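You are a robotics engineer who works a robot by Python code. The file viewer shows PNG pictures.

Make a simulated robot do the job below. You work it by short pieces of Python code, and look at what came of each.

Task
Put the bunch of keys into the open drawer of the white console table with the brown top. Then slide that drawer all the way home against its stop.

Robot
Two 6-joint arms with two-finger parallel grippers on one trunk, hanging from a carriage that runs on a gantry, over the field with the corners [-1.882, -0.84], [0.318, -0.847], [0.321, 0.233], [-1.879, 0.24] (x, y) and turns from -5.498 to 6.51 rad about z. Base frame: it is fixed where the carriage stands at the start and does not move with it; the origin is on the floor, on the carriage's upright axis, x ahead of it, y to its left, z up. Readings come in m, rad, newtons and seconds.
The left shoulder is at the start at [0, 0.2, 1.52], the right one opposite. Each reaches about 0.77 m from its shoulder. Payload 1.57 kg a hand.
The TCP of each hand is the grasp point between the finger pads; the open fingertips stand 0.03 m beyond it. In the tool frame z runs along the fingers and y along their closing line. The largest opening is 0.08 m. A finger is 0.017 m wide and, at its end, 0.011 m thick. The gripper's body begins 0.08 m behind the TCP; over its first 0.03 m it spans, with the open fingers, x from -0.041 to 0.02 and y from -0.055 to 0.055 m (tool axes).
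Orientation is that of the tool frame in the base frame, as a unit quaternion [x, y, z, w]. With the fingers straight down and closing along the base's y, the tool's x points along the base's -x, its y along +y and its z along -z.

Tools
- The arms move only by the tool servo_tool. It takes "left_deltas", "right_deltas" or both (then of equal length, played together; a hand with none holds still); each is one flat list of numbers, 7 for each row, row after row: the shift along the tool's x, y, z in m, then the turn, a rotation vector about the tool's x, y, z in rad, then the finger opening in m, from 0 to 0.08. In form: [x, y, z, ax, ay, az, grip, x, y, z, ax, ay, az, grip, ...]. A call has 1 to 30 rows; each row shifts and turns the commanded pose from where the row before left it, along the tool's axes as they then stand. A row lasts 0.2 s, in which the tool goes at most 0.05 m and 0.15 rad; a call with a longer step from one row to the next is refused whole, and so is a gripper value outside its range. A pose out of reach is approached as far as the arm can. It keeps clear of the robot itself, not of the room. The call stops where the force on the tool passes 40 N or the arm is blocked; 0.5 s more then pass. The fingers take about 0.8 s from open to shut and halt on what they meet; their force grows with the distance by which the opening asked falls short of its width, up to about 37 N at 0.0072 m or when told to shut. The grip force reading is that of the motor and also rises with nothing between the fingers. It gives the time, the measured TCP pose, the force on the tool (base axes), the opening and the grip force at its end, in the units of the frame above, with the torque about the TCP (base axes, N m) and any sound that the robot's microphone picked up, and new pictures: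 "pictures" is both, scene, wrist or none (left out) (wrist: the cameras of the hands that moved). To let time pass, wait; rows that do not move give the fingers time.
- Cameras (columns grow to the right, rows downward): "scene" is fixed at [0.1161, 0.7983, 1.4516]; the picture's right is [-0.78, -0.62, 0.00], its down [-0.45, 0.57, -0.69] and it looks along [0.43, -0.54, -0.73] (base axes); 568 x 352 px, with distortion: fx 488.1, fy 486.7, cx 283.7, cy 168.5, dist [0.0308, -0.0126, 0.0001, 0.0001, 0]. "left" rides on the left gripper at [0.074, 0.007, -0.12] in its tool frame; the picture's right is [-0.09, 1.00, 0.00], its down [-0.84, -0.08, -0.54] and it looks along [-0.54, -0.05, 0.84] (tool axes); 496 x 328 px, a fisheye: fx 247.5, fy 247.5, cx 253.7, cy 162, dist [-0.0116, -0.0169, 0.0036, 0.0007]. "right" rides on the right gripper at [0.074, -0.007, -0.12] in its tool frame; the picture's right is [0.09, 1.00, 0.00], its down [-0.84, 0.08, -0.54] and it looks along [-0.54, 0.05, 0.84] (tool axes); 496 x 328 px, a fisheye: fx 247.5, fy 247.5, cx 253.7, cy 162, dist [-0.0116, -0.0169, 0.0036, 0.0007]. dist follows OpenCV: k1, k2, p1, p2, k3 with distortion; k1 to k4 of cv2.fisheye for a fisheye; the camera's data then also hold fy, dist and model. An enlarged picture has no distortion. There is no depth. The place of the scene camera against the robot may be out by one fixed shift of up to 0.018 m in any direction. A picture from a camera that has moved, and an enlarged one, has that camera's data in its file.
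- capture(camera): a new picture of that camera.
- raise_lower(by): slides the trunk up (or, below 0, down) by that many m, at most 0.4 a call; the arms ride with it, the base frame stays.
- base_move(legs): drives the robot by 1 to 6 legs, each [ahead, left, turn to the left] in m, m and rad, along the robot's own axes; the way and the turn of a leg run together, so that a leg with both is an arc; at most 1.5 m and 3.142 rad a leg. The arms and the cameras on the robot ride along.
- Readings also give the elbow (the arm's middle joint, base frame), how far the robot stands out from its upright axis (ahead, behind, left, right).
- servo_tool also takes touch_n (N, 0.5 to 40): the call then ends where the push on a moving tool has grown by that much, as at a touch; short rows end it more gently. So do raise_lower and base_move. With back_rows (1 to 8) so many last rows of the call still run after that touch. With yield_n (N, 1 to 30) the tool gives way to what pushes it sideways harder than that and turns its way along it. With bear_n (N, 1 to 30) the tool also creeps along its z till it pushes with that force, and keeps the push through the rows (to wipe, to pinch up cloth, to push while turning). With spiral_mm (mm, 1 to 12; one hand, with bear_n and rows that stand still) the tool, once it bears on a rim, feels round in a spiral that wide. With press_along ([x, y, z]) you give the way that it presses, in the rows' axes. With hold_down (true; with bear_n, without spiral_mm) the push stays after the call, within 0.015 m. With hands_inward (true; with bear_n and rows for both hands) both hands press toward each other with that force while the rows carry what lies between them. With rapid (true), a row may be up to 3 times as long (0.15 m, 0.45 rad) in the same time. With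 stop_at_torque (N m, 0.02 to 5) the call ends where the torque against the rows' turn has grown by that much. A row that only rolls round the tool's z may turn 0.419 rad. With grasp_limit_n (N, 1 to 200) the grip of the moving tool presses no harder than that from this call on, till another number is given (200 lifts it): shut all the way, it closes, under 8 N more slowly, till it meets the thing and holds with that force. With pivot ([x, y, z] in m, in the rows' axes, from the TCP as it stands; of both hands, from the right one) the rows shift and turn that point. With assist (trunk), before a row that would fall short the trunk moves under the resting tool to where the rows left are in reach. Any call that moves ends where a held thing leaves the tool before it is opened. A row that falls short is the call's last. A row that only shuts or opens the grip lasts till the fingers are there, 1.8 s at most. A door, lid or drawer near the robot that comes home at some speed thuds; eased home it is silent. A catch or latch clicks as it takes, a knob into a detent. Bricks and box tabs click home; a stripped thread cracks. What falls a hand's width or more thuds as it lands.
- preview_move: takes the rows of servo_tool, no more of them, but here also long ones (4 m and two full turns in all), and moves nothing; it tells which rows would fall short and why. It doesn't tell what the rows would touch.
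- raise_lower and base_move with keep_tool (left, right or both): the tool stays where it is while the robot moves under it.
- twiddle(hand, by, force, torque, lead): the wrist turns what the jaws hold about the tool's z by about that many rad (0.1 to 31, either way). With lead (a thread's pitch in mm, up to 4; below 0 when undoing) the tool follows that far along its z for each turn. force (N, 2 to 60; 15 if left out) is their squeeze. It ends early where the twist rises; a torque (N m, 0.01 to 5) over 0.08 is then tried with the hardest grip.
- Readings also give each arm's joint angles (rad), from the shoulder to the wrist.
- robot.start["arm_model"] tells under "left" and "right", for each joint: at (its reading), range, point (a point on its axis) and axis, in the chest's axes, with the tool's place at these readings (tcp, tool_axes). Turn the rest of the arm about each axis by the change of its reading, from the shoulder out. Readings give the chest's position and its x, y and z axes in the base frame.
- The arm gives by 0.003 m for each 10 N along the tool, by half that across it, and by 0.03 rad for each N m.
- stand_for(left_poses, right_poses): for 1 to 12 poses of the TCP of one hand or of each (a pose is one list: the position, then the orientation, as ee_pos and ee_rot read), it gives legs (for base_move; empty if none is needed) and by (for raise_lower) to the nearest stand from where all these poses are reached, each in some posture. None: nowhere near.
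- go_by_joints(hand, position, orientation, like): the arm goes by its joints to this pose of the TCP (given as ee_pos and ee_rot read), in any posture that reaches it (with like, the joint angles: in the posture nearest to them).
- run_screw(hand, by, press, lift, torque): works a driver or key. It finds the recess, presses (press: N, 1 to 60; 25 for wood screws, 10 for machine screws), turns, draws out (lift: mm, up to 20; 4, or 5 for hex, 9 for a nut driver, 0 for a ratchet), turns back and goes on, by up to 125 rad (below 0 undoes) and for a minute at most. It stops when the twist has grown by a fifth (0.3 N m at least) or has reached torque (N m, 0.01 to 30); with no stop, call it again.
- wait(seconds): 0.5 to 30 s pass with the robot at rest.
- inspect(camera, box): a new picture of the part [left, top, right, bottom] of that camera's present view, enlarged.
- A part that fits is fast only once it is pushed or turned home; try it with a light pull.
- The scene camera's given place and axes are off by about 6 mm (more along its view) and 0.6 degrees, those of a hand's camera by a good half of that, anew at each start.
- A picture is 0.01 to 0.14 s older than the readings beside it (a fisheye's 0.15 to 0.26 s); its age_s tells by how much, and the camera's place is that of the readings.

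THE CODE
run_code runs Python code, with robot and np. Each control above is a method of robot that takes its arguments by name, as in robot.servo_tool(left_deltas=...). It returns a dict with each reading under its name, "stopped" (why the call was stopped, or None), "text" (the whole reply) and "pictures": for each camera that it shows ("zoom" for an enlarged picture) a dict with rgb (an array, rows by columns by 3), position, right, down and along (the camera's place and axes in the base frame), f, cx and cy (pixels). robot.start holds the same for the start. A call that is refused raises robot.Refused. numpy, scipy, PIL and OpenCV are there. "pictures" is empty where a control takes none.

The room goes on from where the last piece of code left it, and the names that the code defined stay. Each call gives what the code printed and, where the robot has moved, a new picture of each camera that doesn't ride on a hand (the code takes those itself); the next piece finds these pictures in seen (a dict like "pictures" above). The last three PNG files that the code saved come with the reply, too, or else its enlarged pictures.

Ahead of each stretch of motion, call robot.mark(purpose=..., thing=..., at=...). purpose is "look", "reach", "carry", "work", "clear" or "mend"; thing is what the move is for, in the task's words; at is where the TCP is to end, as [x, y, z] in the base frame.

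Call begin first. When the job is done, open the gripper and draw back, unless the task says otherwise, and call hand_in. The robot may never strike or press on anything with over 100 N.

Request:
begin()

```text
The code runs in /workdir/runs/start0.
time_s: 0.0
left_ee_pos: [0.2539, 0.3936, 0.8626]
left_ee_rot: [0.0, 1.0, -0.001, 0.0]
left_ft_force: [0.6, -0.4, 0.3]
left_wrist_torque: [0.03, 0.0, 0.0]
left_width: 0.08
left_grip_force: 0.0
left_joint angles: [0.654, 0.4, 0.0, 0.539, 0.0, -0.939, -0.654]
left_elbow: [0.1145, 0.2893, 1.2548]
right_ee_pos: [0.273, 0.0329, 0.8912]
right_ee_rot: [0.0, 1.0, 0.0, 0.0]
right_ft_force: [-0.4, 0.6, 0.1]
right_wrist_torque: [-0.03, -0.01, -0.06]
right_width: 0.0802
right_grip_force: 0.1
right_joint angles: [-0.702, 0.539, 0.0, 0.421, 0.0, -0.96, 0.702]
right_elbow: [0.1424, -0.0777, 1.2768]
trunk travel left (down, up): [-0.519, 0.117]
robot x, y, heading: [0.0003, 0.0014, -0.005]
stands out: [0.324, 0.094, 0.448, 0.289]
chest position: [-0.0005, -0.0003, 1.5202]
chest axes: [[1.0, 0.0, 0.0], [0.0, 1.0, 0.0], [0.0, 0.0, 1.0]]
at 0 s; pictures: scene
```

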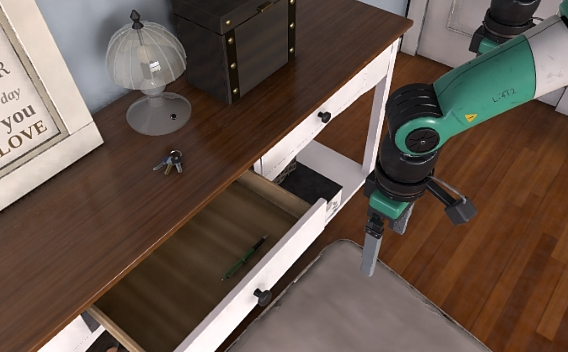

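```python
from PIL import Image
import cv2
def save(p,name,s=1):
    im=Image.fromarray(np.asarray(p['rgb']).astype(np.uint8))
    if s!=1: im=im.resize((int(im.width*s),int(im.height*s)),Image.LANCZOS)
    im.save(name)
print(robot.start.keys())
print(robot.start['arm_model'])
sc=robot.capture(camera='scene')['pictures']['scene']
L0=robot.capture(camera='left')['pictures']['left']
R0=robot.capture(camera='right')['pictures']['right']
for p in (sc,L0,R0): print({k:v for k,v in p.items() if k!='rgb'})
save(sc,'sc.png',2.5);save(L0,'l.png',2);save(R0,'r.png',2)
```

```text
dict_keys(['stopped', 'text', 'time_s', 'left_ee_pos', 'left_ee_rot', 'left_ft_force', 'left_wrist_torque', 'left_width', 'left_grip_force', 'left_joint angles', 'left_elbow', 'right_ee_pos', 'right_ee_rot', 'right_ft_force', 'right_wrist_torque', 'right_width', 'right_grip_force', 'right_joint angles', 'right_elbow', 'trunk travel left (down, up)', 'robot x, y, heading', 'stands out', 'chest position', 'chest axes', 'pictures', 'arm_model'])
{'left': {'at': [0.65432, 0.39898, 0.0, 0.54, 0.0, -0.93899, -0.6545], 'range': [[-1.8675, 1.8675], [-1.15192, 2.16421], [0.0, 0.0], [0.03491, 2.56563], [-2.86234, 2.86234], [-0.95993, 2.00713], [-3.00197, 3.00197]], 'point': [[0.0, 0.1996, 0.0952], [0.0, 0.1996, 0.0], [0.028, 0.2211, -0.0837], [0.1178, 0.2899, -0.2661], [0.1503, 0.3148, -0.3375], [0.2527, 0.3934, -0.4319], [0.2527, 0.3934, -0.5019]], 'axis': [[0.0, 0.0, 1.0], [0.6086, -0.7935, 0.0], [0.0, 0.0, 0.0], [0.6086, -0.7935, 0.0], [-0.6403, -0.4911, 0.5907], [0.6086, -0.7935, 0.0], [0.0, 0.0, 1.0]], 'slides': [False, False, False, False, False, False, False], 'tcp': [0.2527, 0.3934, -0.6569], 'tool_axes': [[-1.0, 0.0002, 0.0], [0.0002, 1.0, 0.0], [0.0, 0.0, -1.0]]}, 'right': {'at': [-0.7025, 0.53966, 0.0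, 0.42045, 0.0, -0.95993, 0.70232], 'range': [[-1.8675, 1.8675], [-1.15192, 2.16421], [0.0, 0.0], [0.03491, 2.56563], [-2.86234, 2.86234], [-0.95993, 2.00713], [-3.00197, 3.00197]], 'point': [[0.0, -0.1996, 0.0952], [0.0, -0.1996, 0.0], [0.0356, -0.1694, -0.0779], [0.1407, -0.0805, -0.2427], [0.1731, -0.053, -0.3132], [0.2731, 0.0316, -0.4048], [0.2731, 0.0316, -0.4748]], 'axis': [[0.0, 0.0, -1.0], [0.6461, -0.7633, 0.0], [0.0, 0.0, 0.0], [0.6461, -0.7633, 0.0], [0.6253, 0.5293, -0.5734], [0.6461, -0.7633, 0.0], [0.0001, 0.0001, -1.0]], 'slides': [False, False, False, False, False, False, False], 'tcp': [0.2731, 0.0316, -0.6298], 'tool_axes': [[-1.0, -0.0001, -0.0001], [-0.0001, 1.0, 0.0001], [0.0001, 0.0001, -1.0]]}}
{'position': array([0.1161, 0.7983, 1.4516]), 'right': array([-0.7847, -0.6199,  0.    ]), 'down': array([-0.4497,  0.5692, -0.6883]), 'along': array([ 0.4267, -0.5401, -0.7254]), 'f': 488.1, 'cx': 283.7, 'cy': 168.5, 'fy': 486.7, 'dist': array([ 0.0308, -0.0126,  0.0001,  0.0001,  0.    ]), 'model': 'radial', 'age_s': 0.049}
{'position': array([0.1802, 0.4002, 0.9818]), 'right': array([9.170e-02, 9.958e-01, 9.000e-04]), 'down': array([ 0.8362, -0.0775,  0.543 ]), 'along': array([ 0.5408, -0.049 , -0.8397]), 'f': 247.5, 'cx': 253.7, 'cy': 162.0, 'fy': 247.5, 'dist': array([-0.0116, -0.0169,  0.0036,  0.0007]), 'model': 'fisheye', 'age_s': 0.244}
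{'position': array([0.2   , 0.026 , 1.0109]), 'right': array([-9.290e-02,  9.956e-01,  9.000e-04]), 'down': array([0.8364, 0.0775, 0.5426]), 'along': array([ 0.5402,  0.0511, -0.84  ]), 'f': 247.5, 'cx': 253.7, 'cy': 162.0, 'fy': 247.5, 'dist': array([-0.0116, -0.0169,  0.0036,  0.0007]), 'model': 'fisheye', 'age_s': 0.221}
at 0 s; pictures: sc.png, l.png, r.png
```

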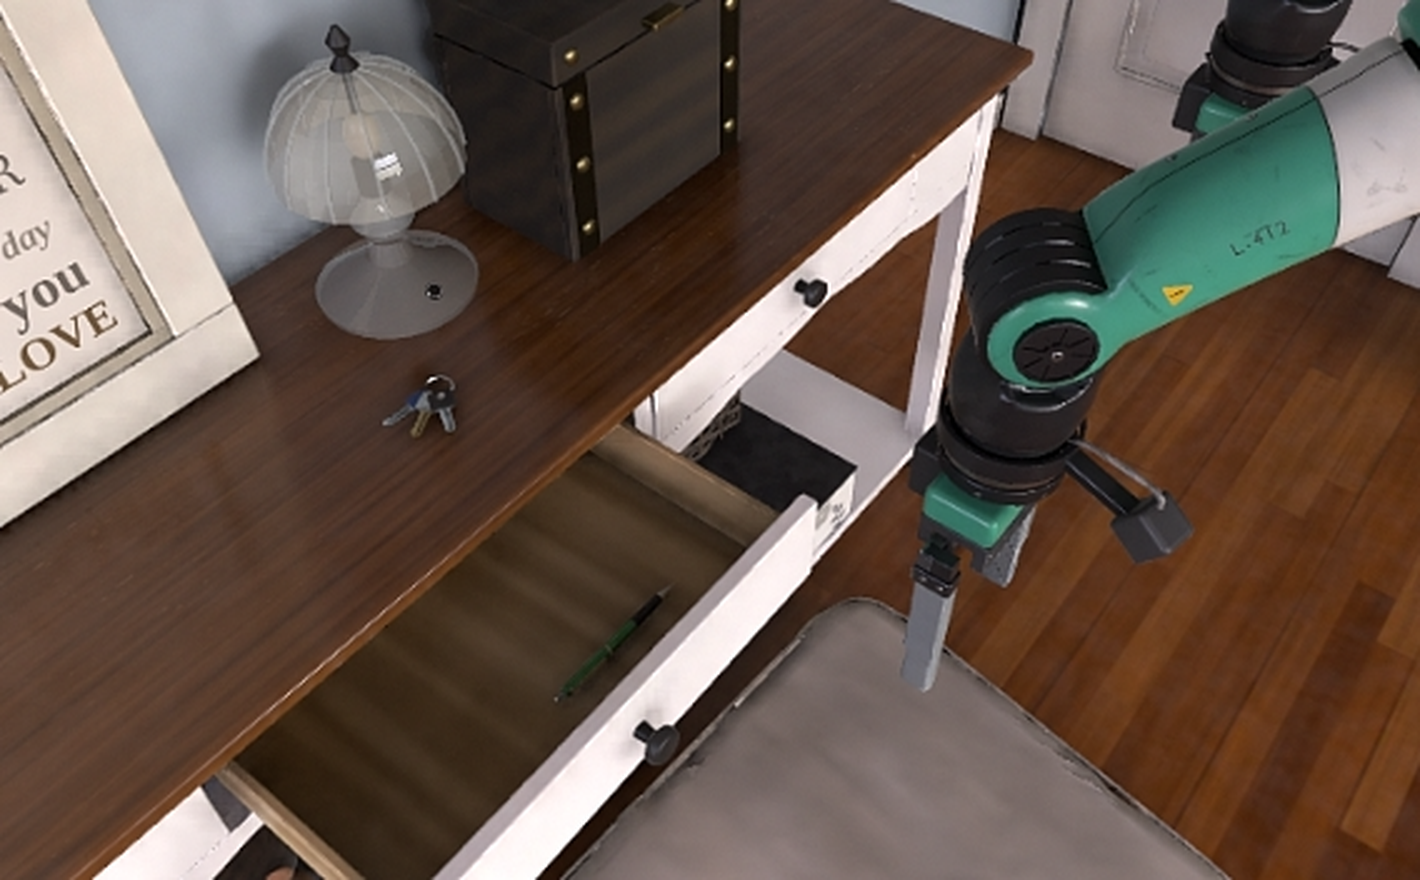

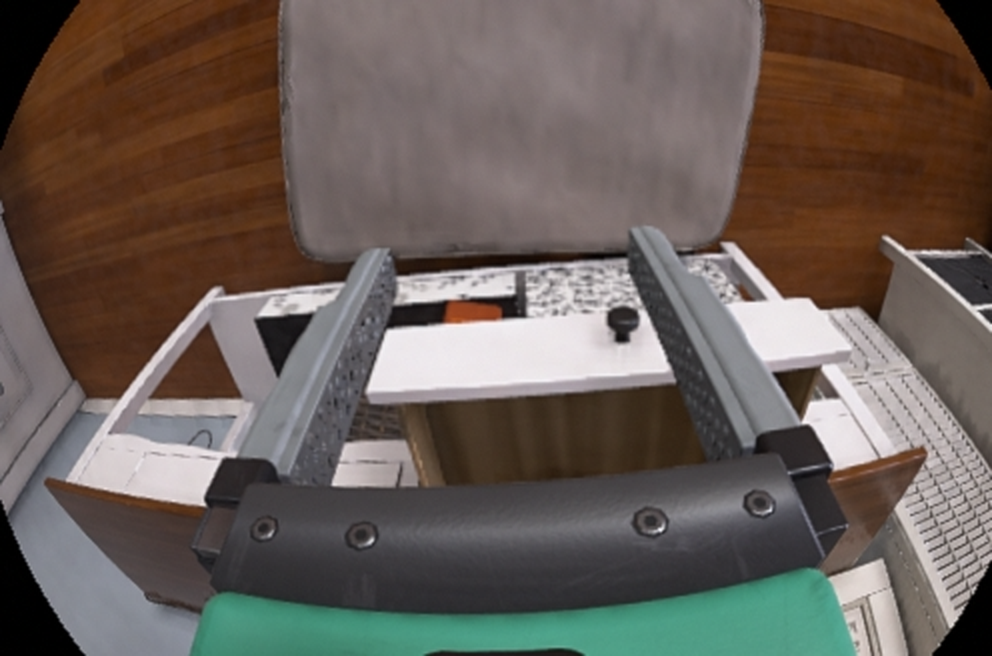

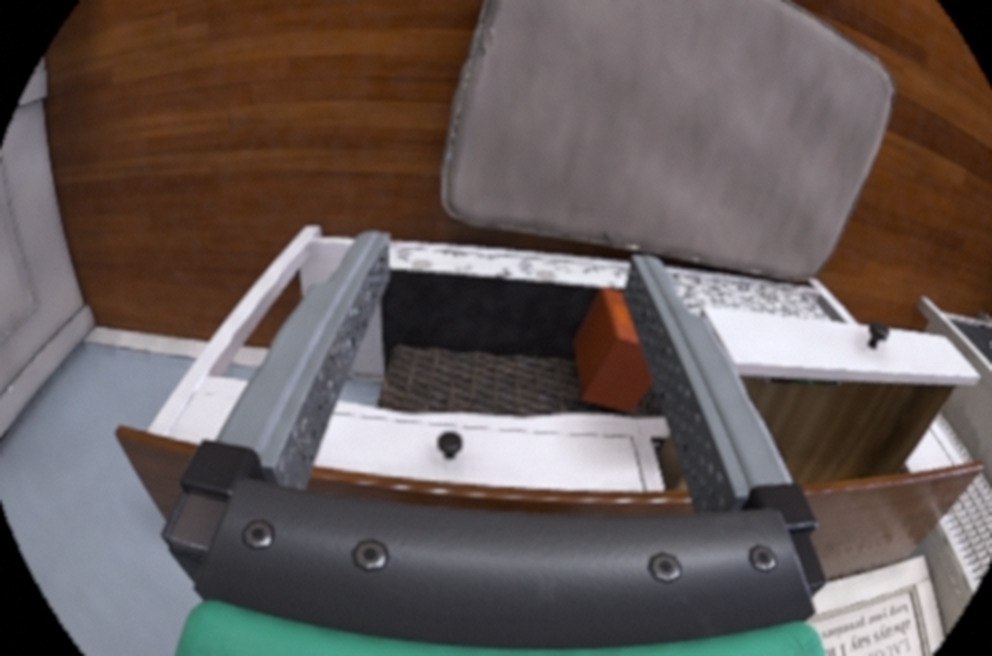

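```python
from scipy.spatial.transform import Rotation as Rot
np.set_printoptions(precision=4,suppress=True)
def ray(p,u,v):
    K=np.array([[p['f'],0,p['cx']],[0,p.get('fy',p['f']),p['cy']],[0,0,1.]])
    pt=np.array([[[u,v]]],float)
    m=p.get('model')
    if m=='fisheye': x,y=cv2.fisheye.undistortPoints(pt,K,np.array(p['dist'],float)).ravel()
    elif m=='radial': x,y=cv2.undistortPoints(pt,K,np.array(p['dist'],float)).ravel()
    else: x,y=(u-K[0,2])/K[0,0],(v-K[1,2])/K[1,1]
    d=x*np.array(p['right'])+y*np.array(p['down'])+np.array(p['along'])
    return np.array(p['position']),d/np.linalg.norm(d)
def proj(p,X):
    X=np.atleast_2d(X)-p['position']
    c=np.stack([X@p['right'],X@p['down'],X@p['along']],1)
    K=np.array([[p['f'],0,p['cx']],[0,p.get('fy',p['f']),p['cy']],[0,0,1.]])
    m=p.get('model')
    if m=='fisheye': return cv2.fisheye.projectPoints(c[None],np.zeros(3),np.zeros(3),K,np.array(p['dist'],float))[0].reshape(-1,2)
    return cv2.projectPoints(c,np.zeros(3),np.zeros(3),K,np.array(p['dist'],float) if m=='radial' else None)[0].reshape(-1,2)
def tri(*rs):
    A=np.zeros((3,3));b=np.zeros(3)
    for o,d in rs:
        M=np.eye(3)-np.outer(d,d);A+=M;b+=M@o
    X=np.linalg.solve(A,b)
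    return X,[round(float(np.linalg.norm(np.cross(X-o,d))),4) for o,d in rs]
def onz(r,z):
    o,d=r;return o+d*(z-o[2])/d[2]
def rs(p,u,v,s): return ray(p,(u+.5)/s-.5,(v+.5)/s-.5)
print('knob',tri(rs(sc,661,745,2.5),rs(L0,623,319,2),rs(R0,879,331,2)))
print('knob2',tri(rs(sc,815,293,2.5),rs(R0,450,442,2)))
print('corner',tri(rs(sc,1031,52,2.5),rs(L0,45,481,2),rs(R0,116,430,2)))
print('drawer corner top',tri(rs(sc,817,502,2.5),rs(L0,367,393,2)))
z=robot.inspect(camera='scene',box=[140,138,200,186])['pictures']['zoom'];save(z,'z1.png');Z1=z
print({k:v for k,v in z.items() if k!='rgb'},z['rgb'].shape)
z=robot.inspect(camera='scene',box=[220,150,360,260])['pictures']['zoom'];save(z,'z2.png');Z2=z
z=robot.inspect(camera='left',box=[160,130,440,260])['pictures']['zoom'];save(z,'z3.png');Z3=z
```

```text
knob (array([0.4122, 0.4751, 0.6371]), [0.008, 0.006, 0.0021])
knob2 (array([ 0.6103, -0.0037,  0.6402]), [0.0109, 0.0109])
corner (array([ 0.636 , -0.4714,  0.6802]), [0.0181, 0.006, 0.0136])
drawer corner top (array([0.4374, 0.2528, 0.6829]), [0.0091, 0.0091])
{'position': array([0.1161, 0.7983, 1.4516]), 'right': array([-0.7847, -0.6199,  0.    ]), 'down': array([-0.4497,  0.5692, -0.6883]), 'along': array([ 0.4267, -0.5401, -0.7254]), 'f': 3560.3, 'cx': 1111.8, 'cy': 222.9, 'age_s': 0.049} (351, 568, 3)
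at 0 s; pictures: z1.png, z2.png, z3.png
```

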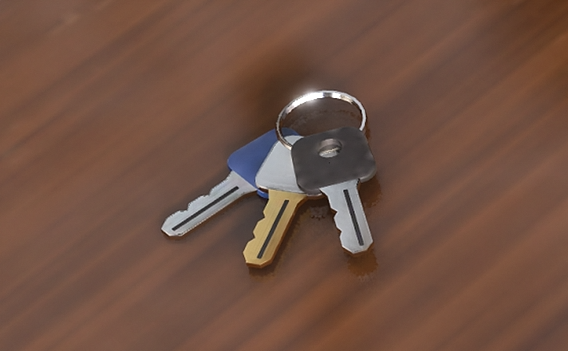

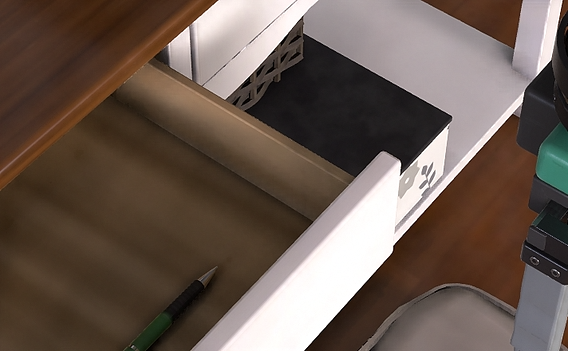

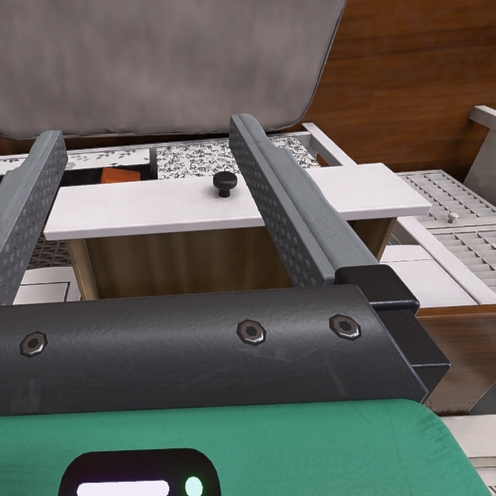

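```python
def zoom(cam,box):
    return robot.inspect(camera=cam,box=box)['pictures']['zoom']
def mosaic(ps,name,cols=3):
    h=max(p['rgb'].shape[0] for p in ps);w=max(p['rgb'].shape[1] for p in ps)
    rows=(len(ps)+cols-1)//cols
    M=np.zeros((rows*h,cols*w,3),np.uint8)
    for i,p in enumerate(ps):
        a=p['rgb'];M[(i//cols)*h:(i//cols)*h+a.shape[0],(i%cols)*w:(i%cols)*w+a.shape[1]]=a
    Image.fromarray(M).save(name); print(name,w,h)
def bx(u,v,w,h=None):
    h=h or w
    return [u-w/2,v-h/2,u+w/2,v+h/2]
S=[zoom('scene',b) for b in (bx(405,28,80,50),bx(326,205,80,50),bx(262,297,80,50),bx(324,117,80,50),bx(385,250,110,68),bx(90,315,100,62))]
mosaic(S,'s.png',2)
Lz=[zoom('left',b) for b in (bx(35,240,60),bx(188,190,60),bx(311,162,60),bx(412,168,60),bx(452,228,60),bx(108,150,60))]
mosaic(Lz,'l.png')
Rz=[zoom('right',b) for b in (bx(68,215,60),bx(360,172,60),bx(439,167,60),bx(466,185,60),bx(225,222,60),bx(466,235,60))]
mosaic(Rz,'r.png')
```

```text
s.png 568 351
l.png 496 496
r.png 496 496
at 0 s; pictures: s.png, l.png, r.png
```

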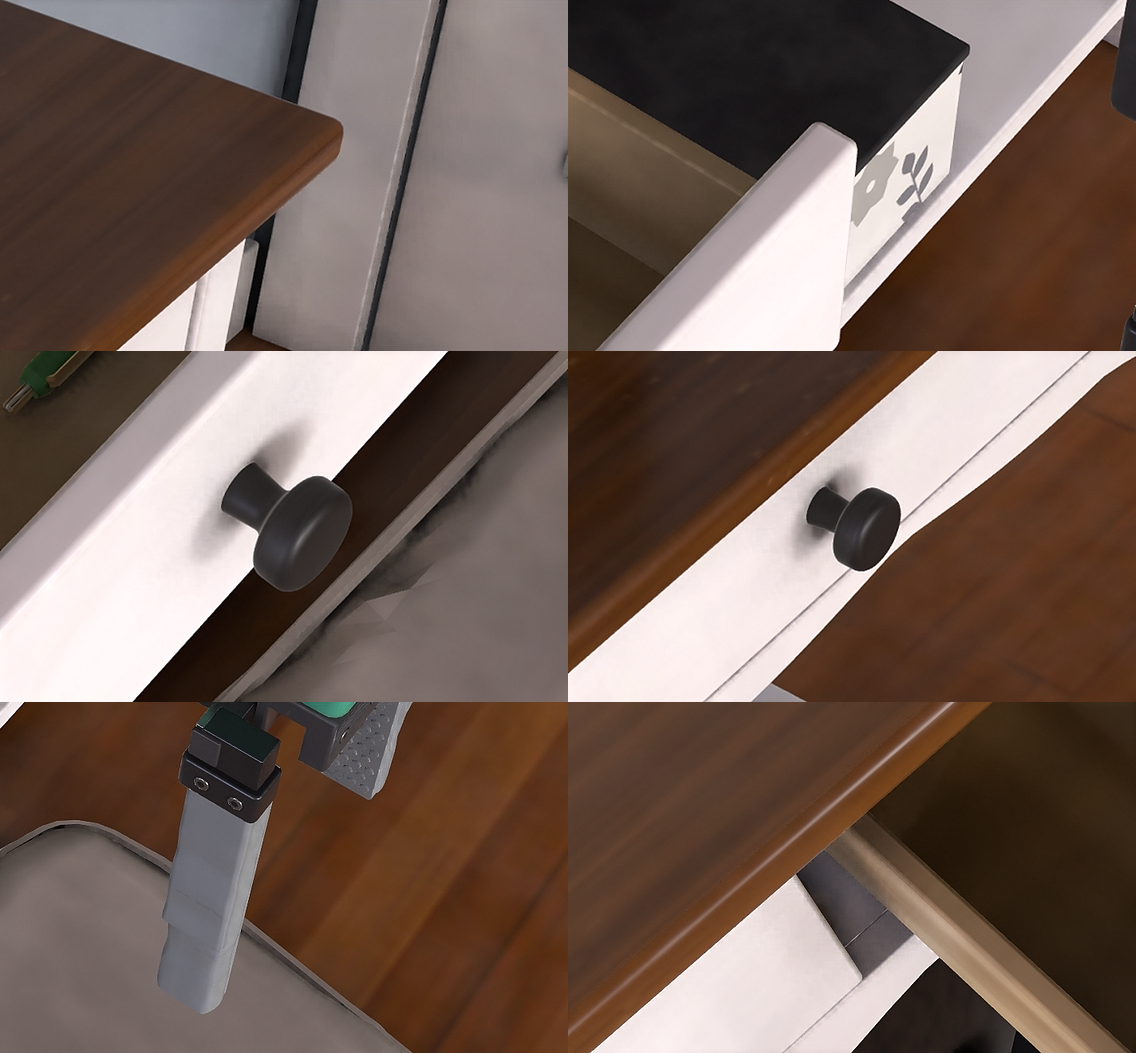

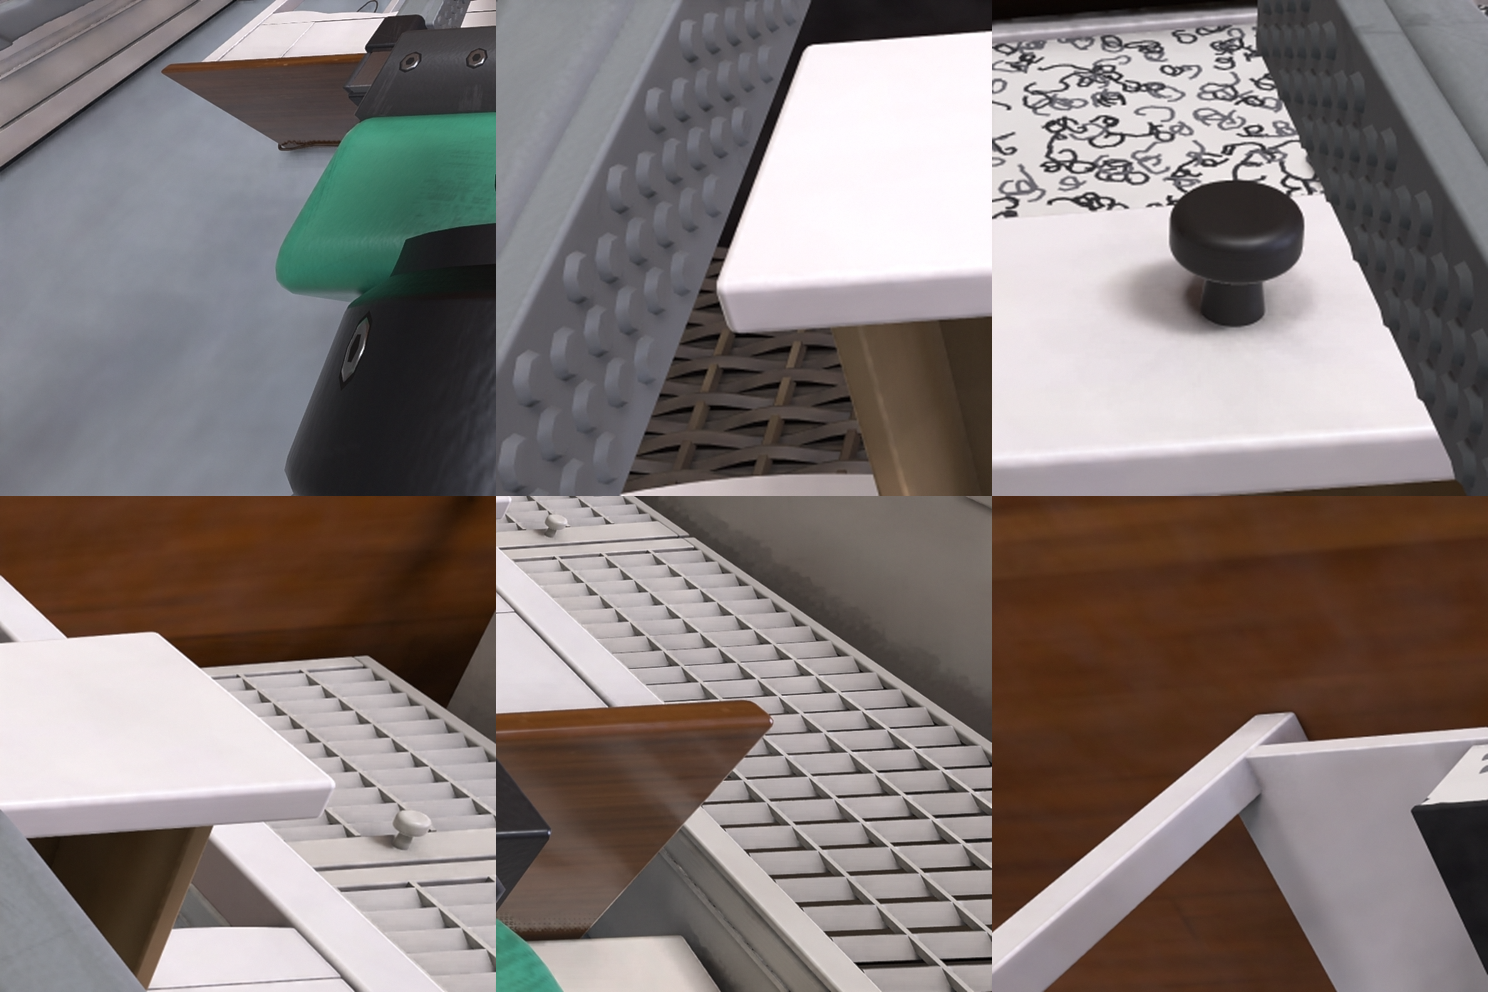

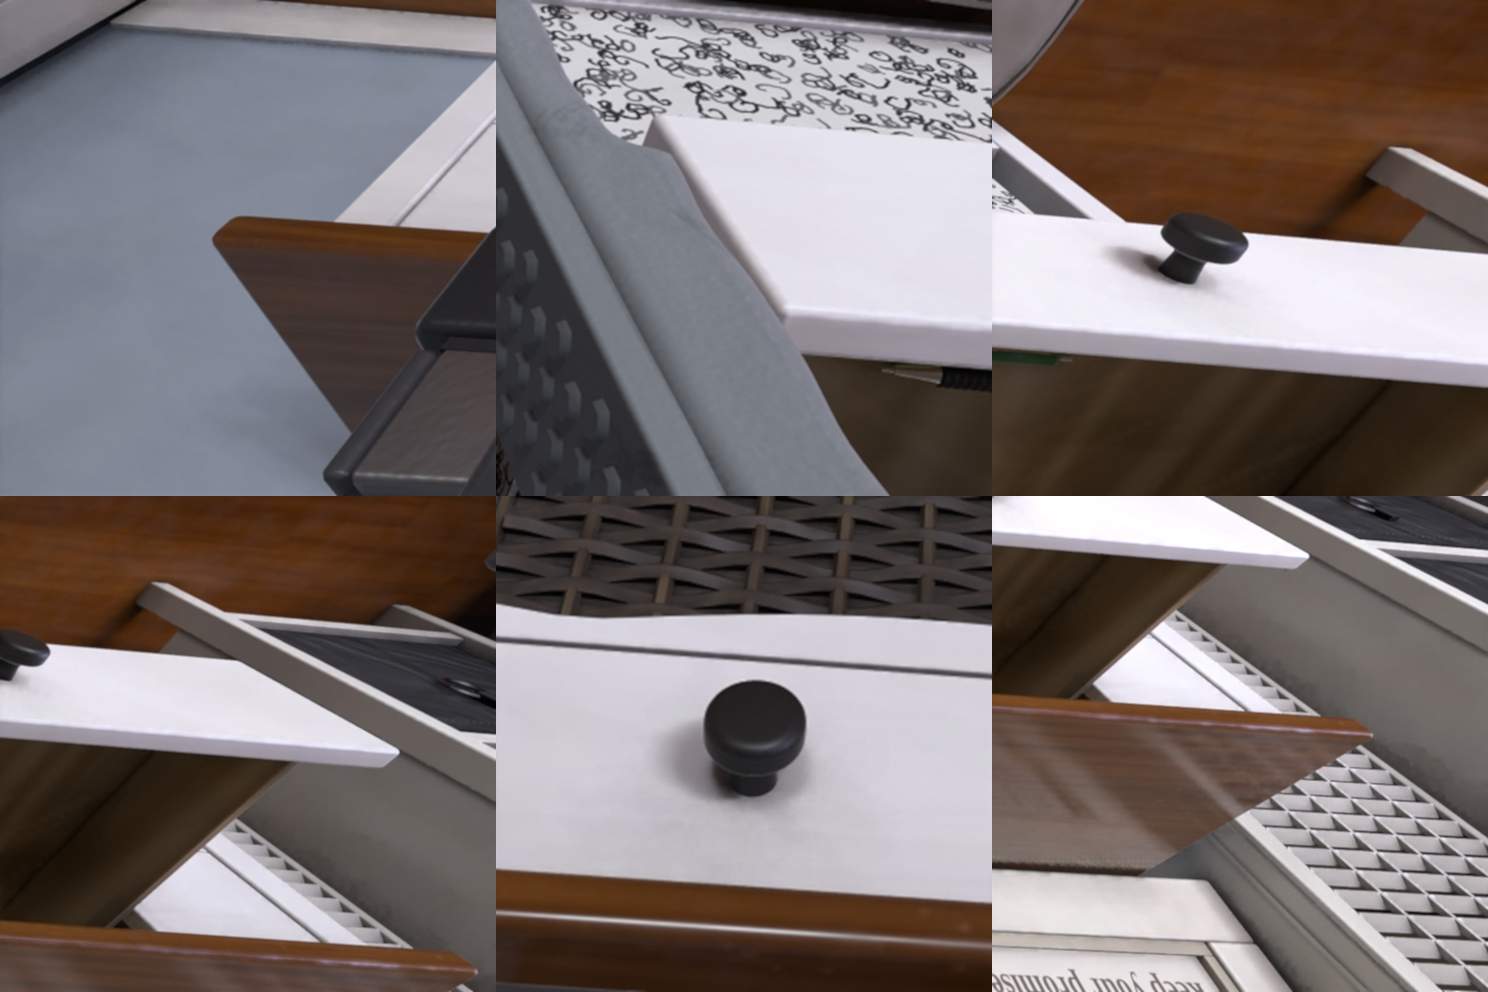

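```python
from scipy.optimize import least_squares
def mz(ps,u,v,cols,w,h):
    i=int(v//h)*cols+int(u//w); return ray(ps[i],u%w,v%h)
s_=lambda u,v:('s',mz(S,u,v,2,568,351))
l_=lambda u,v:('l',mz(Lz,u,v,3,496,496))
r_=lambda u,v:('r',mz(Rz,u,v,3,496,496))
obs={
'tcR':[s_(345,122),l_(161,70),r_(211,241)],
'tcL':[l_(775,721),r_(1374,735)],
'dTR':[s_(857,141),l_(718,290),r_(786,313)],
'dBR':[s_(838,347),l_(806,45),r_(657,116)],
'dTL':[l_(335,786),r_(400,752)],
'dBL':[l_(157,632),r_(241,661)],
'knob':[s_(311,540),l_(1237,213),r_(1208,231)],
'knob2':[s_(874,534),r_(755,715)],
'pentip':[('s',ray(Z2,217,266)),r_(881,371)],
'penend':[s_(7,408),r_(1073,359)],
'fingertip':[s_(185,1000)],
}
for k,v in obs.items():
    if len(v)>1:
        print(k,tri(*[r for c,r in v]), tri(*[r for c,r in v if c!='s']) if len([1 for c,r in v if c!='s'])>1 else '')
names=list(obs)
X0=np.array([tri(*[r for c,r in obs[k]])[0] if len(obs[k])>1 else [0.254,0.44,0.833] for k in names])
def res(x):
    cams={c:x[i*6:i*6+6] for i,c in enumerate('slr')}
    P=dict(zip(names,x[18:].reshape(-1,3)));R=[]
    for k in names:
        for c,(o,d) in obs[k]:
            o2=o+cams[c][:3];d2=Rot.from_rotvec(cams[c][3:]).apply(d)
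            v=P[k]-o2;R+=list(np.cross(v/np.linalg.norm(v),d2)/0.0012)
    R+=list(cams['s'][:3]/0.010)+list(cams['s'][3:]/0.007)
    for c in 'lr':R+=list(cams[c][:3]/0.0025)+list(cams[c][3:]/0.005)
    R+=[(P['tcR'][2]-P['tcL'][2])/.001,(P['dTR'][2]-P['dTL'][2])/.001,(P['dBR'][2]-P['dBL'][2])/.001,(P['knob'][2]-P['knob2'][2])/.001]
    R+=list((P['dTR']-P['dBR'])[:2]/.001)+list((P['dTL']-P['dBL'])[:2]/.001)
    R+=list((P['fingertip']-[0.2539,0.3936+0.05,0.8326])/.002)
    return np.array(R)
sol=least_squares(res,np.r_[np.zeros(18),X0.ravel()])
print(sol.cost,sol.x[:18].reshape(3,6));P=dict(zip(names,sol.x[18:].reshape(-1,3)))
for k in P:print(k,P[k])
cams={c:sol.x[i*6:i*6+6] for i,c in enumerate('slr')}
def sray(p,u,v):
    o,d=ray(p,u,v);return o+cams['s'][:3],Rot.from_rotvec(cams['s'][3:]).apply(d)
zt=P['tcR'][2]
for n,(u,v,h) in dict(dark=(333,160,.009),hole=(330,148,.009),ringfar=(322,93,.003),ringL=(278,125,.004),ringR=(365,118,.004),bluetip=(166,230,.002),goldtip=(256,265,.005),silvertip=(358,250,.008),blueL=(228,162,.003),darkR=(376,170,.008)).items():
    print(n,onz(sray(Z1,u,v),zt+h))
```

```text
tcR (array([ 0.6289, -0.4615,  0.69  ]), [0.0165, 0.0072, 0.0109]) (array([ 0.6156, -0.4379,  0.6924]), [0.0016, 0.0016])
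tcL (array([0.6117, 0.905 , 0.7042]), [0.0041, 0.0041]) (array([0.6117, 0.905 , 0.7042]), [0.0041, 0.0041])
dTR (array([0.4352, 0.254 , 0.6853]), [0.0101, 0.0085, 0.0021]) (array([0.4364, 0.2582, 0.6773]), [0.0016, 0.0016])
dBR (array([0.4336, 0.2547, 0.5903]), [0.0087, 0.0074, 0.0021]) (array([0.4347, 0.2581, 0.5815]), [0.0012, 0.0012])
dTL (array([0.432 , 0.6938, 0.6857]), [0.0025, 0.0025]) (array([0.432 , 0.6938, 0.6857]), [0.0025, 0.0025])
dBL (array([0.4296, 0.693 , 0.5936]), [0.0019, 0.0019]) (array([0.4296, 0.693 , 0.5936]), [0.0019, 0.0019])
knob (array([0.4085, 0.4753, 0.6377]), [0.0076, 0.0064, 0.0013]) (array([0.4075, 0.4791, 0.6326]), [0.0021, 0.0021])
knob2 (array([ 0.6055, -0.0025,  0.641 ]), [0.0097, 0.0097]) 
pentip (array([0.5108, 0.3435, 0.6131]), [0.0055, 0.0055]) 
penend (array([0.5112, 0.4842, 0.6129]), [0.005, 0.005]) 
7.912127966497522 [[ 0.0022  0.0043 -0.0096  0.0059  0.0039 -0.001 ]
 [ 0.0002 -0.0003  0.0024 -0.0013 -0.004   0.0011]
 [ 0.0005 -0.0004 -0.0014 -0.0076 -0.004  -0.0012]]
tcR [ 0.6211 -0.4453  0.6944]
tcL [0.6257 0.9222 0.6943]
dTR [0.4401 0.2555 0.6757]
dBR [0.4395 0.2554 0.578 ]
dTL [0.441  0.7047 0.6754]
dBL [0.4404 0.7052 0.5784]
knob [0.414  0.4807 0.6249]
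knob2 [ 0.6127 -0.004   0.6244]
pentip [0.5164 0.3487 0.5975]
penend [0.516  0.4908 0.5984]
fingertip [0.2534 0.4439 0.8323]
dark [0.7387 0.3799 0.7034]
hole [0.743  0.3771 0.7034]
ringfar [0.7667 0.3593 0.6974]
ringL [0.7661 0.3771 0.6984]
ringR [0.7482 0.3593 0.6984]
bluetip [0.7616 0.4248 0.6964]
goldtip [0.7287 0.4197 0.6994]
silvertip [0.7079 0.3995 0.7024]
blueL [0.7672 0.3959 0.6974]
darkR [0.7268 0.3744 0.7024]
at 0 s; pictures: none, as the robot has not moved
```

```python
def s25(u,v): return sray(sc,(u+.5)/2.5-.5,(v+.5)/2.5-.5)
for n,(u,v) in dict(lampc=(398,285),lampL=(316,292),lampR=(479,272),lampN=(395,339),frame=(260,355),frame2=(0,530),box=(575,262),box2=(738,145),box3=(468,205),edge=(620,412),edge2=(210,772)).items():
    print(n,onz(s25(u,v),zt))
lc=onz(s25(398,285),zt)
for h in (0.1,0.13,0.16,0.2,0.25,0.28): print(h,proj(sc,lc+[0,0,h])*2.5)
print('shade rim',onz(s25(263,155),zt+.14),onz(s25(466,150),zt+.14))
def Rtool(yaw,tilt=0,tiltdir=0):
    # fingers down, closing along y, turned by yaw about z; then fingers lean toward azimuth tiltdir
    R=Rot.from_euler('z',yaw)*Rot.from_quat([0,1,0,0])
    ax=np.array([np.sin(tiltdir),-np.cos(tiltdir),0])
    return Rot.from_rotvec(ax*tilt)*R
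def pose(p,R): return list(map(float,p))+list(map(float,R.as_quat()))
yawg=np.radians(-61)
poses=[pose([0.747,0.385,0.727],Rtool(yawg)),pose([0.747,0.385,0.79],Rtool(yawg)),pose([0.55,0.57,0.77],Rtool(yawg)),pose([0.55,0.57,0.63],Rtool(yawg))]
print(robot.stand_for(left_poses=poses)['text'])
p2=[pose([0.38,0.48,0.65],Rtool(0,0.5)),pose([0.6,0.48,0.65],Rtool(0,0.5))]
print(robot.stand_for(left_poses=poses+p2)['text'])
print(robot.stand_for(left_poses=poses[2:]+p2)['text'])
print(Rtool(0,0.5).as_matrix())
```

```text
lampc [0.8901 0.296  0.6944]
lampL [0.942  0.3498 0.6944]
lampR [0.8444 0.2358 0.6944]
lampN [0.8362 0.3479 0.6944]
frame [0.9135 0.4353 0.6944]
frame2 [0.91   0.6808 0.6944]
box [0.7832 0.1685 0.6944]
box2 [ 0.7789 -0.0826  0.6944]
box3 [0.9282 0.1689 0.6944]
edge [0.6187 0.2916 0.6944]
edge2 [0.6144 0.7053 0.6944]
0.1 [[373.3224 215.675 ]]
0.13 [[366.2966 187.5168]]
0.16 [[358.9604 158.1479]]
0.2 [[348.6594 116.9629]]
0.25 [[334.8687  61.9161]]
0.28 [[326.0594  26.8021]]
shade rim [0.9638 0.3467 0.8344] [0.8342 0.234  0.8344]
legs: None
by: None
legs: None
by: None
legs: None
by: None
[[-0.8776  0.      0.4794]
 [ 0.      1.      0.    ]
 [-0.4794  0.     -0.8776]]
at 0 s; pictures: scene
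```

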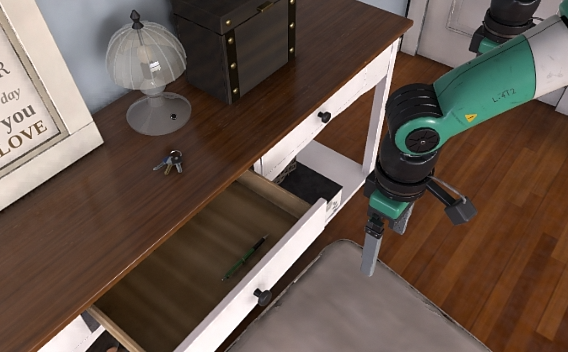

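```python
AM=robot.start['arm_model']
def fk(hand,q,full=False):
    m=AM[hand];R=np.eye(3);t=np.zeros(3);pts=[]
    for i in range(7):
        a=np.array(m['axis'][i]);p=np.array(m['point'][i]);pts.append(R@p+t)
        if np.linalg.norm(a)<.5: continue
        Ri=cv2.Rodrigues(a/np.linalg.norm(a)*(q[i]-m['at'][i]))[0]
        t=t+R@(p-Ri@p);R=R@Ri
    out=(R@np.array(m['tcp'])+t,R@np.array(m['tool_axes']).T)
    return out+(np.array(pts),) if full else out
idx=[0,1,3,4,5,6]
def ik(hand,p,R,stand,q0=None):
    x,y,h,z=stand;Rb=Rot.from_euler('z',h).as_matrix()
    pl=Rb.T@(np.array(p)-[x,y,z]);Rl=Rb.T@R.as_matrix()
    m=AM[hand];rg=np.array(m['range'])[idx]
    q0=np.array(m['at'] if q0 is None else q0)
    def f(v):
        q=np.zeros(7);q[idx]=v;a,b=fk(hand,q)
        return np.r_[a-pl,0.2*cv2.Rodrigues(b@Rl.T)[0].ravel()]
    s=least_squares(f,np.clip(q0[idx],rg[:,0]+1e-3,rg[:,1]-1e-3),bounds=(rg[:,0],rg[:,1]),max_nfev=40)
    q=np.zeros(7);q[idx]=s.x
    return q,np.linalg.norm(s.fun),np.min(np.minimum(s.x-rg[:,0],rg[:,1]-s.x))
print(fk('left',robot.start['left_joint angles'],True))
for p in poses+p2: print(np.round(p[:3],3),robot.stand_for(left_poses=[p])['text'].replace('\n',' '))
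for st in [(0.3,0.21,-0.6,1.36),(0.3,0.21,-0.6,1.32),(0.3,0.21,-0.4,1.32),(0.28,0.18,-0.6,1.32),(0.27,0.15,-0.6,1.30)]:
    print(st)
    for p in poses+p2:
        q,e,mg=ik('left',p[:3],Rot.from_quat(p[3:]),st);print('  ',np.round(p[:3],3),q,round(e,4),round(mg,3))
```

```text
(array([ 0.253 ,  0.3935, -0.6567]), array([[-1.,  0.,  0.],
       [ 0.,  1.,  0.],
       [-0.,  0., -1.]]), array([[ 0.    ,  0.1996,  0.0952],
       [ 0.    ,  0.1996,  0.    ],
       [ 0.0281,  0.2211, -0.0837],
       [ 0.118 ,  0.29  , -0.2659],
       [ 0.1506,  0.3149, -0.3373],
       [ 0.253 ,  0.3935, -0.4317],
       [ 0.253 ,  0.3935, -0.5017]]))
[0.747 0.385 0.727] legs: [[0.2246, 0.2306, 0.0], [0.0, 0.0, -1.571]] by: -0.2
[0.747 0.385 0.79 ] legs: [[0.3209, 0.1502, 0.0], [0.0, 0.0, -1.047]] by: -0.1
[0.55 0.57 0.77] legs: None by: None
[0.55 0.57 0.63] legs: [[0.3211, 0.2303, 0.0], [0.0, 0.0, -0.524]] by: -0.2
[0.38 0.48 0.65] legs: [[0.075, 0.225, 0.0]] by: -0.3
[0.6  0.48 0.65] legs: [[0.3, 0.225, 0.0]] by: -0.3
(0.3, 0.21, -0.6, 1.36)
   [0.747 0.385 0.727] [ 0.6308  0.4989  0.      0.4407 -0.     -0.9599 -1.0954] 0.0101 0.0
   [0.747 0.385 0.79 ] [ 0.6308  0.7912  0.      0.0349 -0.     -0.9599 -1.0954] 0.0448 0.0
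   [0.55 0.57 0.77] [ 1.558  -0.2433  0.      1.4856 -0.0001 -0.9599 -2.0226] 0.0669 0.0
   [0.55 0.57 0.63] [ 1.5581  0.3207  0.      0.2508  0.     -0.5416 -2.0227] 0.0149 0.216
   [0.38 0.48 0.65] [-0.0369 -0.6045  0.      0.6591 -2.3752 -0.4333  3.002 ] 0.0094 0.0
   [0.6  0.48 0.65] [ 1.5242 -0.051   0.      0.6927  0.9159 -0.5035 -1.7114] 0.0 0.343
(0.3, 0.21, -0.6, 1.32)
   [0.747 0.385 0.727] [ 0.6308  0.755   0.      0.0349 -0.     -0.8961 -1.0954] 0.0325 0.0
   [0.747 0.385 0.79 ] [ 0.6307  0.8214  0.      0.0349 -0.     -0.9599 -1.0954] 0.0725 0.0
   [0.55 0.57 0.77] [ 1.558   0.6817  0.      0.0349 -0.0001 -0.9599 -2.0226] 0.1089 0.0
   [0.55 0.57 0.63] [ 1.5581  0.1278  0.      0.7931 -0.     -0.9208 -2.0227] 0.0 0.039
   [0.38 0.48 0.65] [ 1.8675 -0.4974  0.      1.4342  0.0779 -0.7765 -1.2838] 0.1127 0.0
   [0.6  0.48 0.65] [ 1.5243 -0.2223  0.      1.1379  0.6346 -0.7017 -1.3727] 0.0 0.258
(0.3, 0.21, -0.4, 1.32)
   [0.747 0.385 0.727] [ 0.3761  0.7849  0.      0.0349 -0.     -0.8638 -1.0408] 0.0137 0.0
   [0.747 0.385 0.79 ] [ 0.3761  0.8631  0.      0.0349 -0.     -0.9599 -1.0407] 0.0515 0.0
   [0.55 0.57 0.77] [ 1.1966  0.6923  0.      0.0349 -0.0001 -0.9599 -1.8612] 0.1052 0.0
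   [0.55 0.57 0.63] [ 1.1966  0.1635  0.      0.7407 -0.     -0.9042 -1.8613] 0.0 0.056
   [0.38 0.48 0.65] [ 1.8675 -0.4438  0.      1.4034  0.2608 -0.9199 -1.6135] 0.0785 0.0
   [0.6  0.48 0.65] [ 1.0454 -0.1882  0.      1.1097  0.5529 -0.5814 -1.06  ] 0.0 0.379
(0.28, 0.18, -0.6, 1.32)
   [0.747 0.385 0.727] [ 0.7132  0.7743  0.      0.0349 -0.     -0.8761 -1.1779] 0.0206 0.0
   [0.747 0.385 0.79 ] [ 0.7132  0.8481  0.      0.0349 -0.     -0.9599 -1.1778] 0.0593 0.0
   [0.55 0.57 0.77] [ 1.5613  0.7304  0.      0.0349 -0.     -0.9599 -2.0259] 0.0907 0.0
   [0.55 0.57 0.63] [ 1.5613  0.3465  0.      0.4275  0.     -0.774  -2.0259] 0.0 0.186
   [0.38 0.48 0.65] [ 1.8675 -0.4057  0.      1.3942  0.1086 -0.8296 -1.3017] 0.1059 0.0
   [0.6  0.48 0.65] [ 1.5368 -0.1103  0.      1.0374  0.6285 -0.7169 -1.3747] 0.0 0.243
(0.27, 0.15, -0.6, 1.3)
   [0.747 0.385 0.727] [ 0.7906  0.8238  0.      0.0349 -0.     -0.9356 -1.2552] 0.0231 0.0
   [0.747 0.385 0.79 ] [ 0.7906  0.8818  0.      0.0349 -0.     -0.9599 -1.2552] 0.0658 0.0
   [0.55 0.57 0.77] [ 1.5907  0.7846  0.      0.0349 -0.     -0.9599 -2.0553] 0.0893 0.0
   [0.55 0.57 0.63] [ 1.5907  0.4052  0.      0.4475  0.     -0.8527 -2.0554] 0.0 0.107
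   [0.38 0.48 0.65] [ 1.8675 -0.3606  0.      1.4754  0.0998 -0.9554 -1.286 ] 0.1055 0.0
   [0.6  0.48 0.65] [ 1.5859 -0.0686  0.      1.1072  0.5713 -0.832  -1.3329] 0.0 0.128
at 0 s; pictures: scene
```

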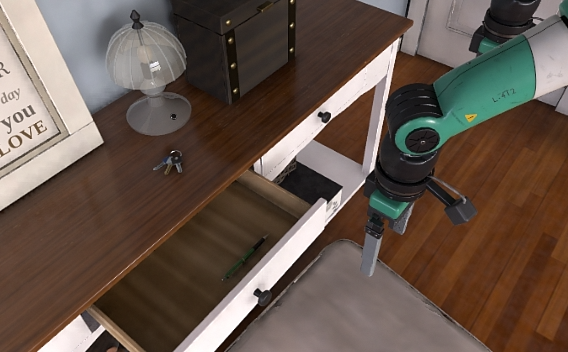

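```python
def corr(p):
    q=dict(p);Rc=Rot.from_rotvec(cams['s'][3:])
    q['position']=p['position']+cams['s'][:3]
    for k in('right','down','along'):q[k]=Rc.apply(p[k])
    return q
def topdown(p,c,half,z,n=700):
    # up = +x, left = +y
    g=np.linspace(half,-half,n);X,Y=np.meshgrid(c[0]+g,c[1]+g,indexing='ij')
    uv=proj(p,np.stack([X.ravel(),Y.ravel(),np.full(n*n,z)],1)).reshape(n,n,2).astype(np.float32)
    im=cv2.remap(np.ascontiguousarray(p['rgb']).astype(np.uint8),uv[...,0],uv[...,1],cv2.INTER_CUBIC)
    ov=im.copy()
    for v in np.arange(np.ceil((c[0]-half)*100),(c[0]+half)*100):
        r=int(round((c[0]+half-v/100)/(2*half)*(n-1)));cv2.line(ov,(0,r),(n,r),(0,255,0),1);cv2.putText(ov,'%.2f'%(v/100),(2,r-2),0,.4,(255,255,255))
    for v in np.arange(np.ceil((c[1]-half)*100),(c[1]+half)*100):
        r=int(round((c[1]+half-v/100)/(2*half)*(n-1)));cv2.line(ov,(r,0),(r,n),(0,255,0),1);cv2.putText(ov,'%.2f'%(v/100),(r+2,12),0,.4,(255,255,255))
    return cv2.addWeighted(im,.6,ov,.4,0)
Image.fromarray(topdown(corr(Z1),[0.74,0.39],0.05,zt+.005)).save('td.png')
G=zoom('scene',[340,130,500,280]);LZ=zoom('scene',[70,0,230,145])
im=cv2.resize(np.ascontiguousarray(LZ['rgb']),None,fx=2,fy=2,interpolation=cv2.INTER_CUBIC)
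th=np.linspace(0,2*np.pi,60)
def circ(im,p,c,r,z,s=2,col=(0,255,0)):
    uv=proj(p,np.stack([c[0]+r*np.cos(th),c[1]+r*np.sin(th),th*0+z],1))*s
    cv2.polylines(im,[uv.astype(np.int32)],True,col,1)
for r,h in((.075,.003),(.087,.14),(.005,.27)):circ(im,corr(LZ),[.889,.294],r,zt+h)
Image.fromarray(im).save('lamp.png')
im=cv2.resize(np.ascontiguousarray(G['rgb']),None,fx=2,fy=2,interpolation=cv2.INTER_CUBIC)
c=np.array(robot.start['left_ee_pos'])
for h in(.08,.11):
    uv=proj(corr(G),c+np.array([[.041,.055,h],[.041,-.055,h],[-.02,-.055,h],[-.02,.055,h]]))*2;cv2.polylines(im,[uv.astype(np.int32)],True,(255,255,0),1)
circ(im,corr(G),c,.04,c[2]+.155)
Image.fromarray(im).save('g.png')
```

```text
at 0 s; pictures: td.png, lamp.png, g.png
```

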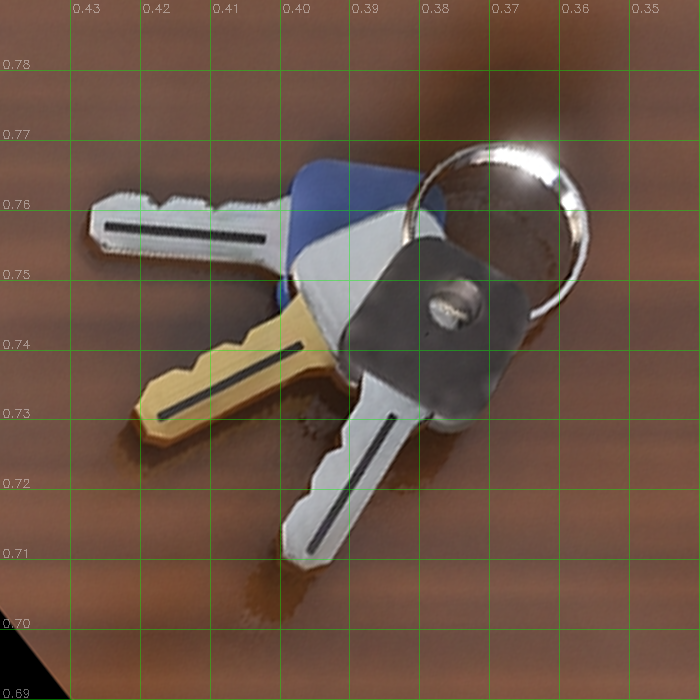

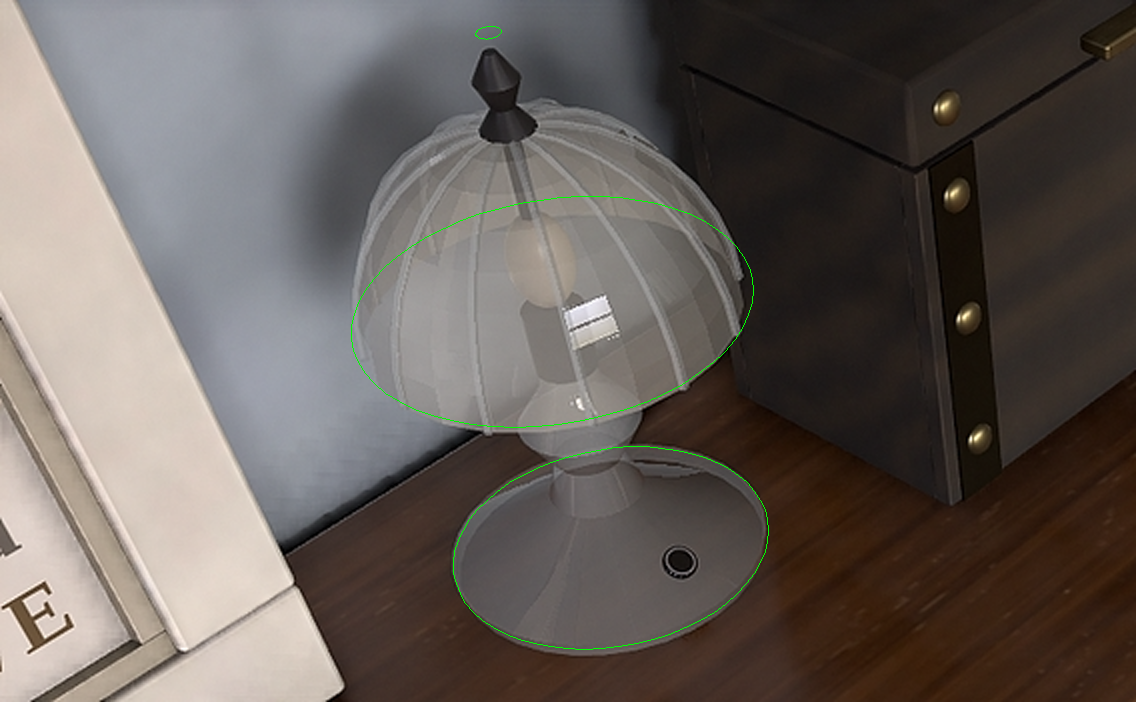

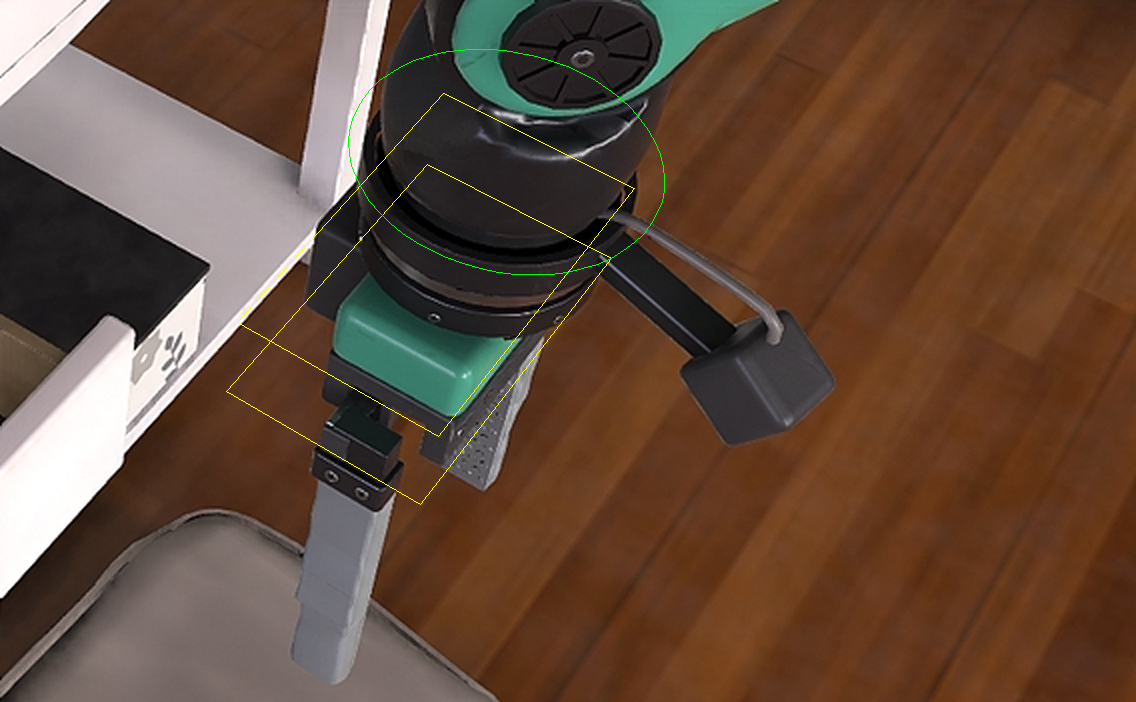

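```python
def leg_to(cur,goal):
    th=goal[2]-cur[2];d=np.array(goal[:2])-np.array(cur[:2]);a=-(cur[2]+th/2)
    v=np.array([[np.cos(a),-np.sin(a)],[np.sin(a),np.cos(a)]])@d/np.sinc(th/2/np.pi)
    return [float(v[0]),float(v[1]),float(th)]
lg=leg_to([0,0,0],[0.298,0.224,-0.65]);print(lg)
robot.mark(purpose='reach',thing='bunch of keys',at=[0.747,0.385,0.726])
r=robot.base_move(legs=[lg]);print(r['text'])
L1=robot.capture(camera='left')['pictures']['left'];save(L1,'l.png',2)
u,v=proj(L1,np.array([0.742,0.39,0.70]))[0];print(u,v)
K1=zoom('left',bx(u,v,90));save(K1,'k1.png',2)
```

```text
[0.21463328376306431, 0.312907233432639, -0.65]
time_s: 2.5
left_ee_pos: [0.7306, 0.3896, 0.8637]
left_ee_rot: [0.318, 0.948, 0.0, -0.002]
left_ft_force: [0.2, 0.1, 0.0]
left_wrist_torque: [-0.04, -0.02, 0.03]
left_width: 0.08
left_grip_force: 0.0
left_joint angles: [0.654, 0.4, 0.0, 0.539, 0.0, -0.939, -0.654]
left_elbow: [0.5626, 0.3864, 1.2573]
right_ee_pos: [0.5312, 0.0888, 0.8907]
right_ee_rot: [0.317, 0.948, 0.0, 0.0]
right_ft_force: [-0.5, 0.7, 0.2]
right_wrist_torque: [-0.01, 0.0, 0.0]
right_width: 0.0802
right_grip_force: 0.0
right_joint angles: [-0.702, 0.539, 0.0, 0.421, 0.0, -0.96, 0.702]
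right_elbow: [0.3596, 0.0783, 1.2811]
trunk travel left (down, up): [-0.519, 0.117]
robot x, y, heading: [0.2927, 0.2269, -0.646]
stands out: [0.324, 0.094, 0.448, 0.289]
chest position: [0.293, 0.2279, 1.5205]
chest axes: [[0.798, -0.6026, -0.0002], [0.6026, 0.798, -0.0001], [0.0002, 0.0, 1.0]]
258.8704606529404 88.92026058810208
at 2 s; pictures: scene, l.png, k1.png
```

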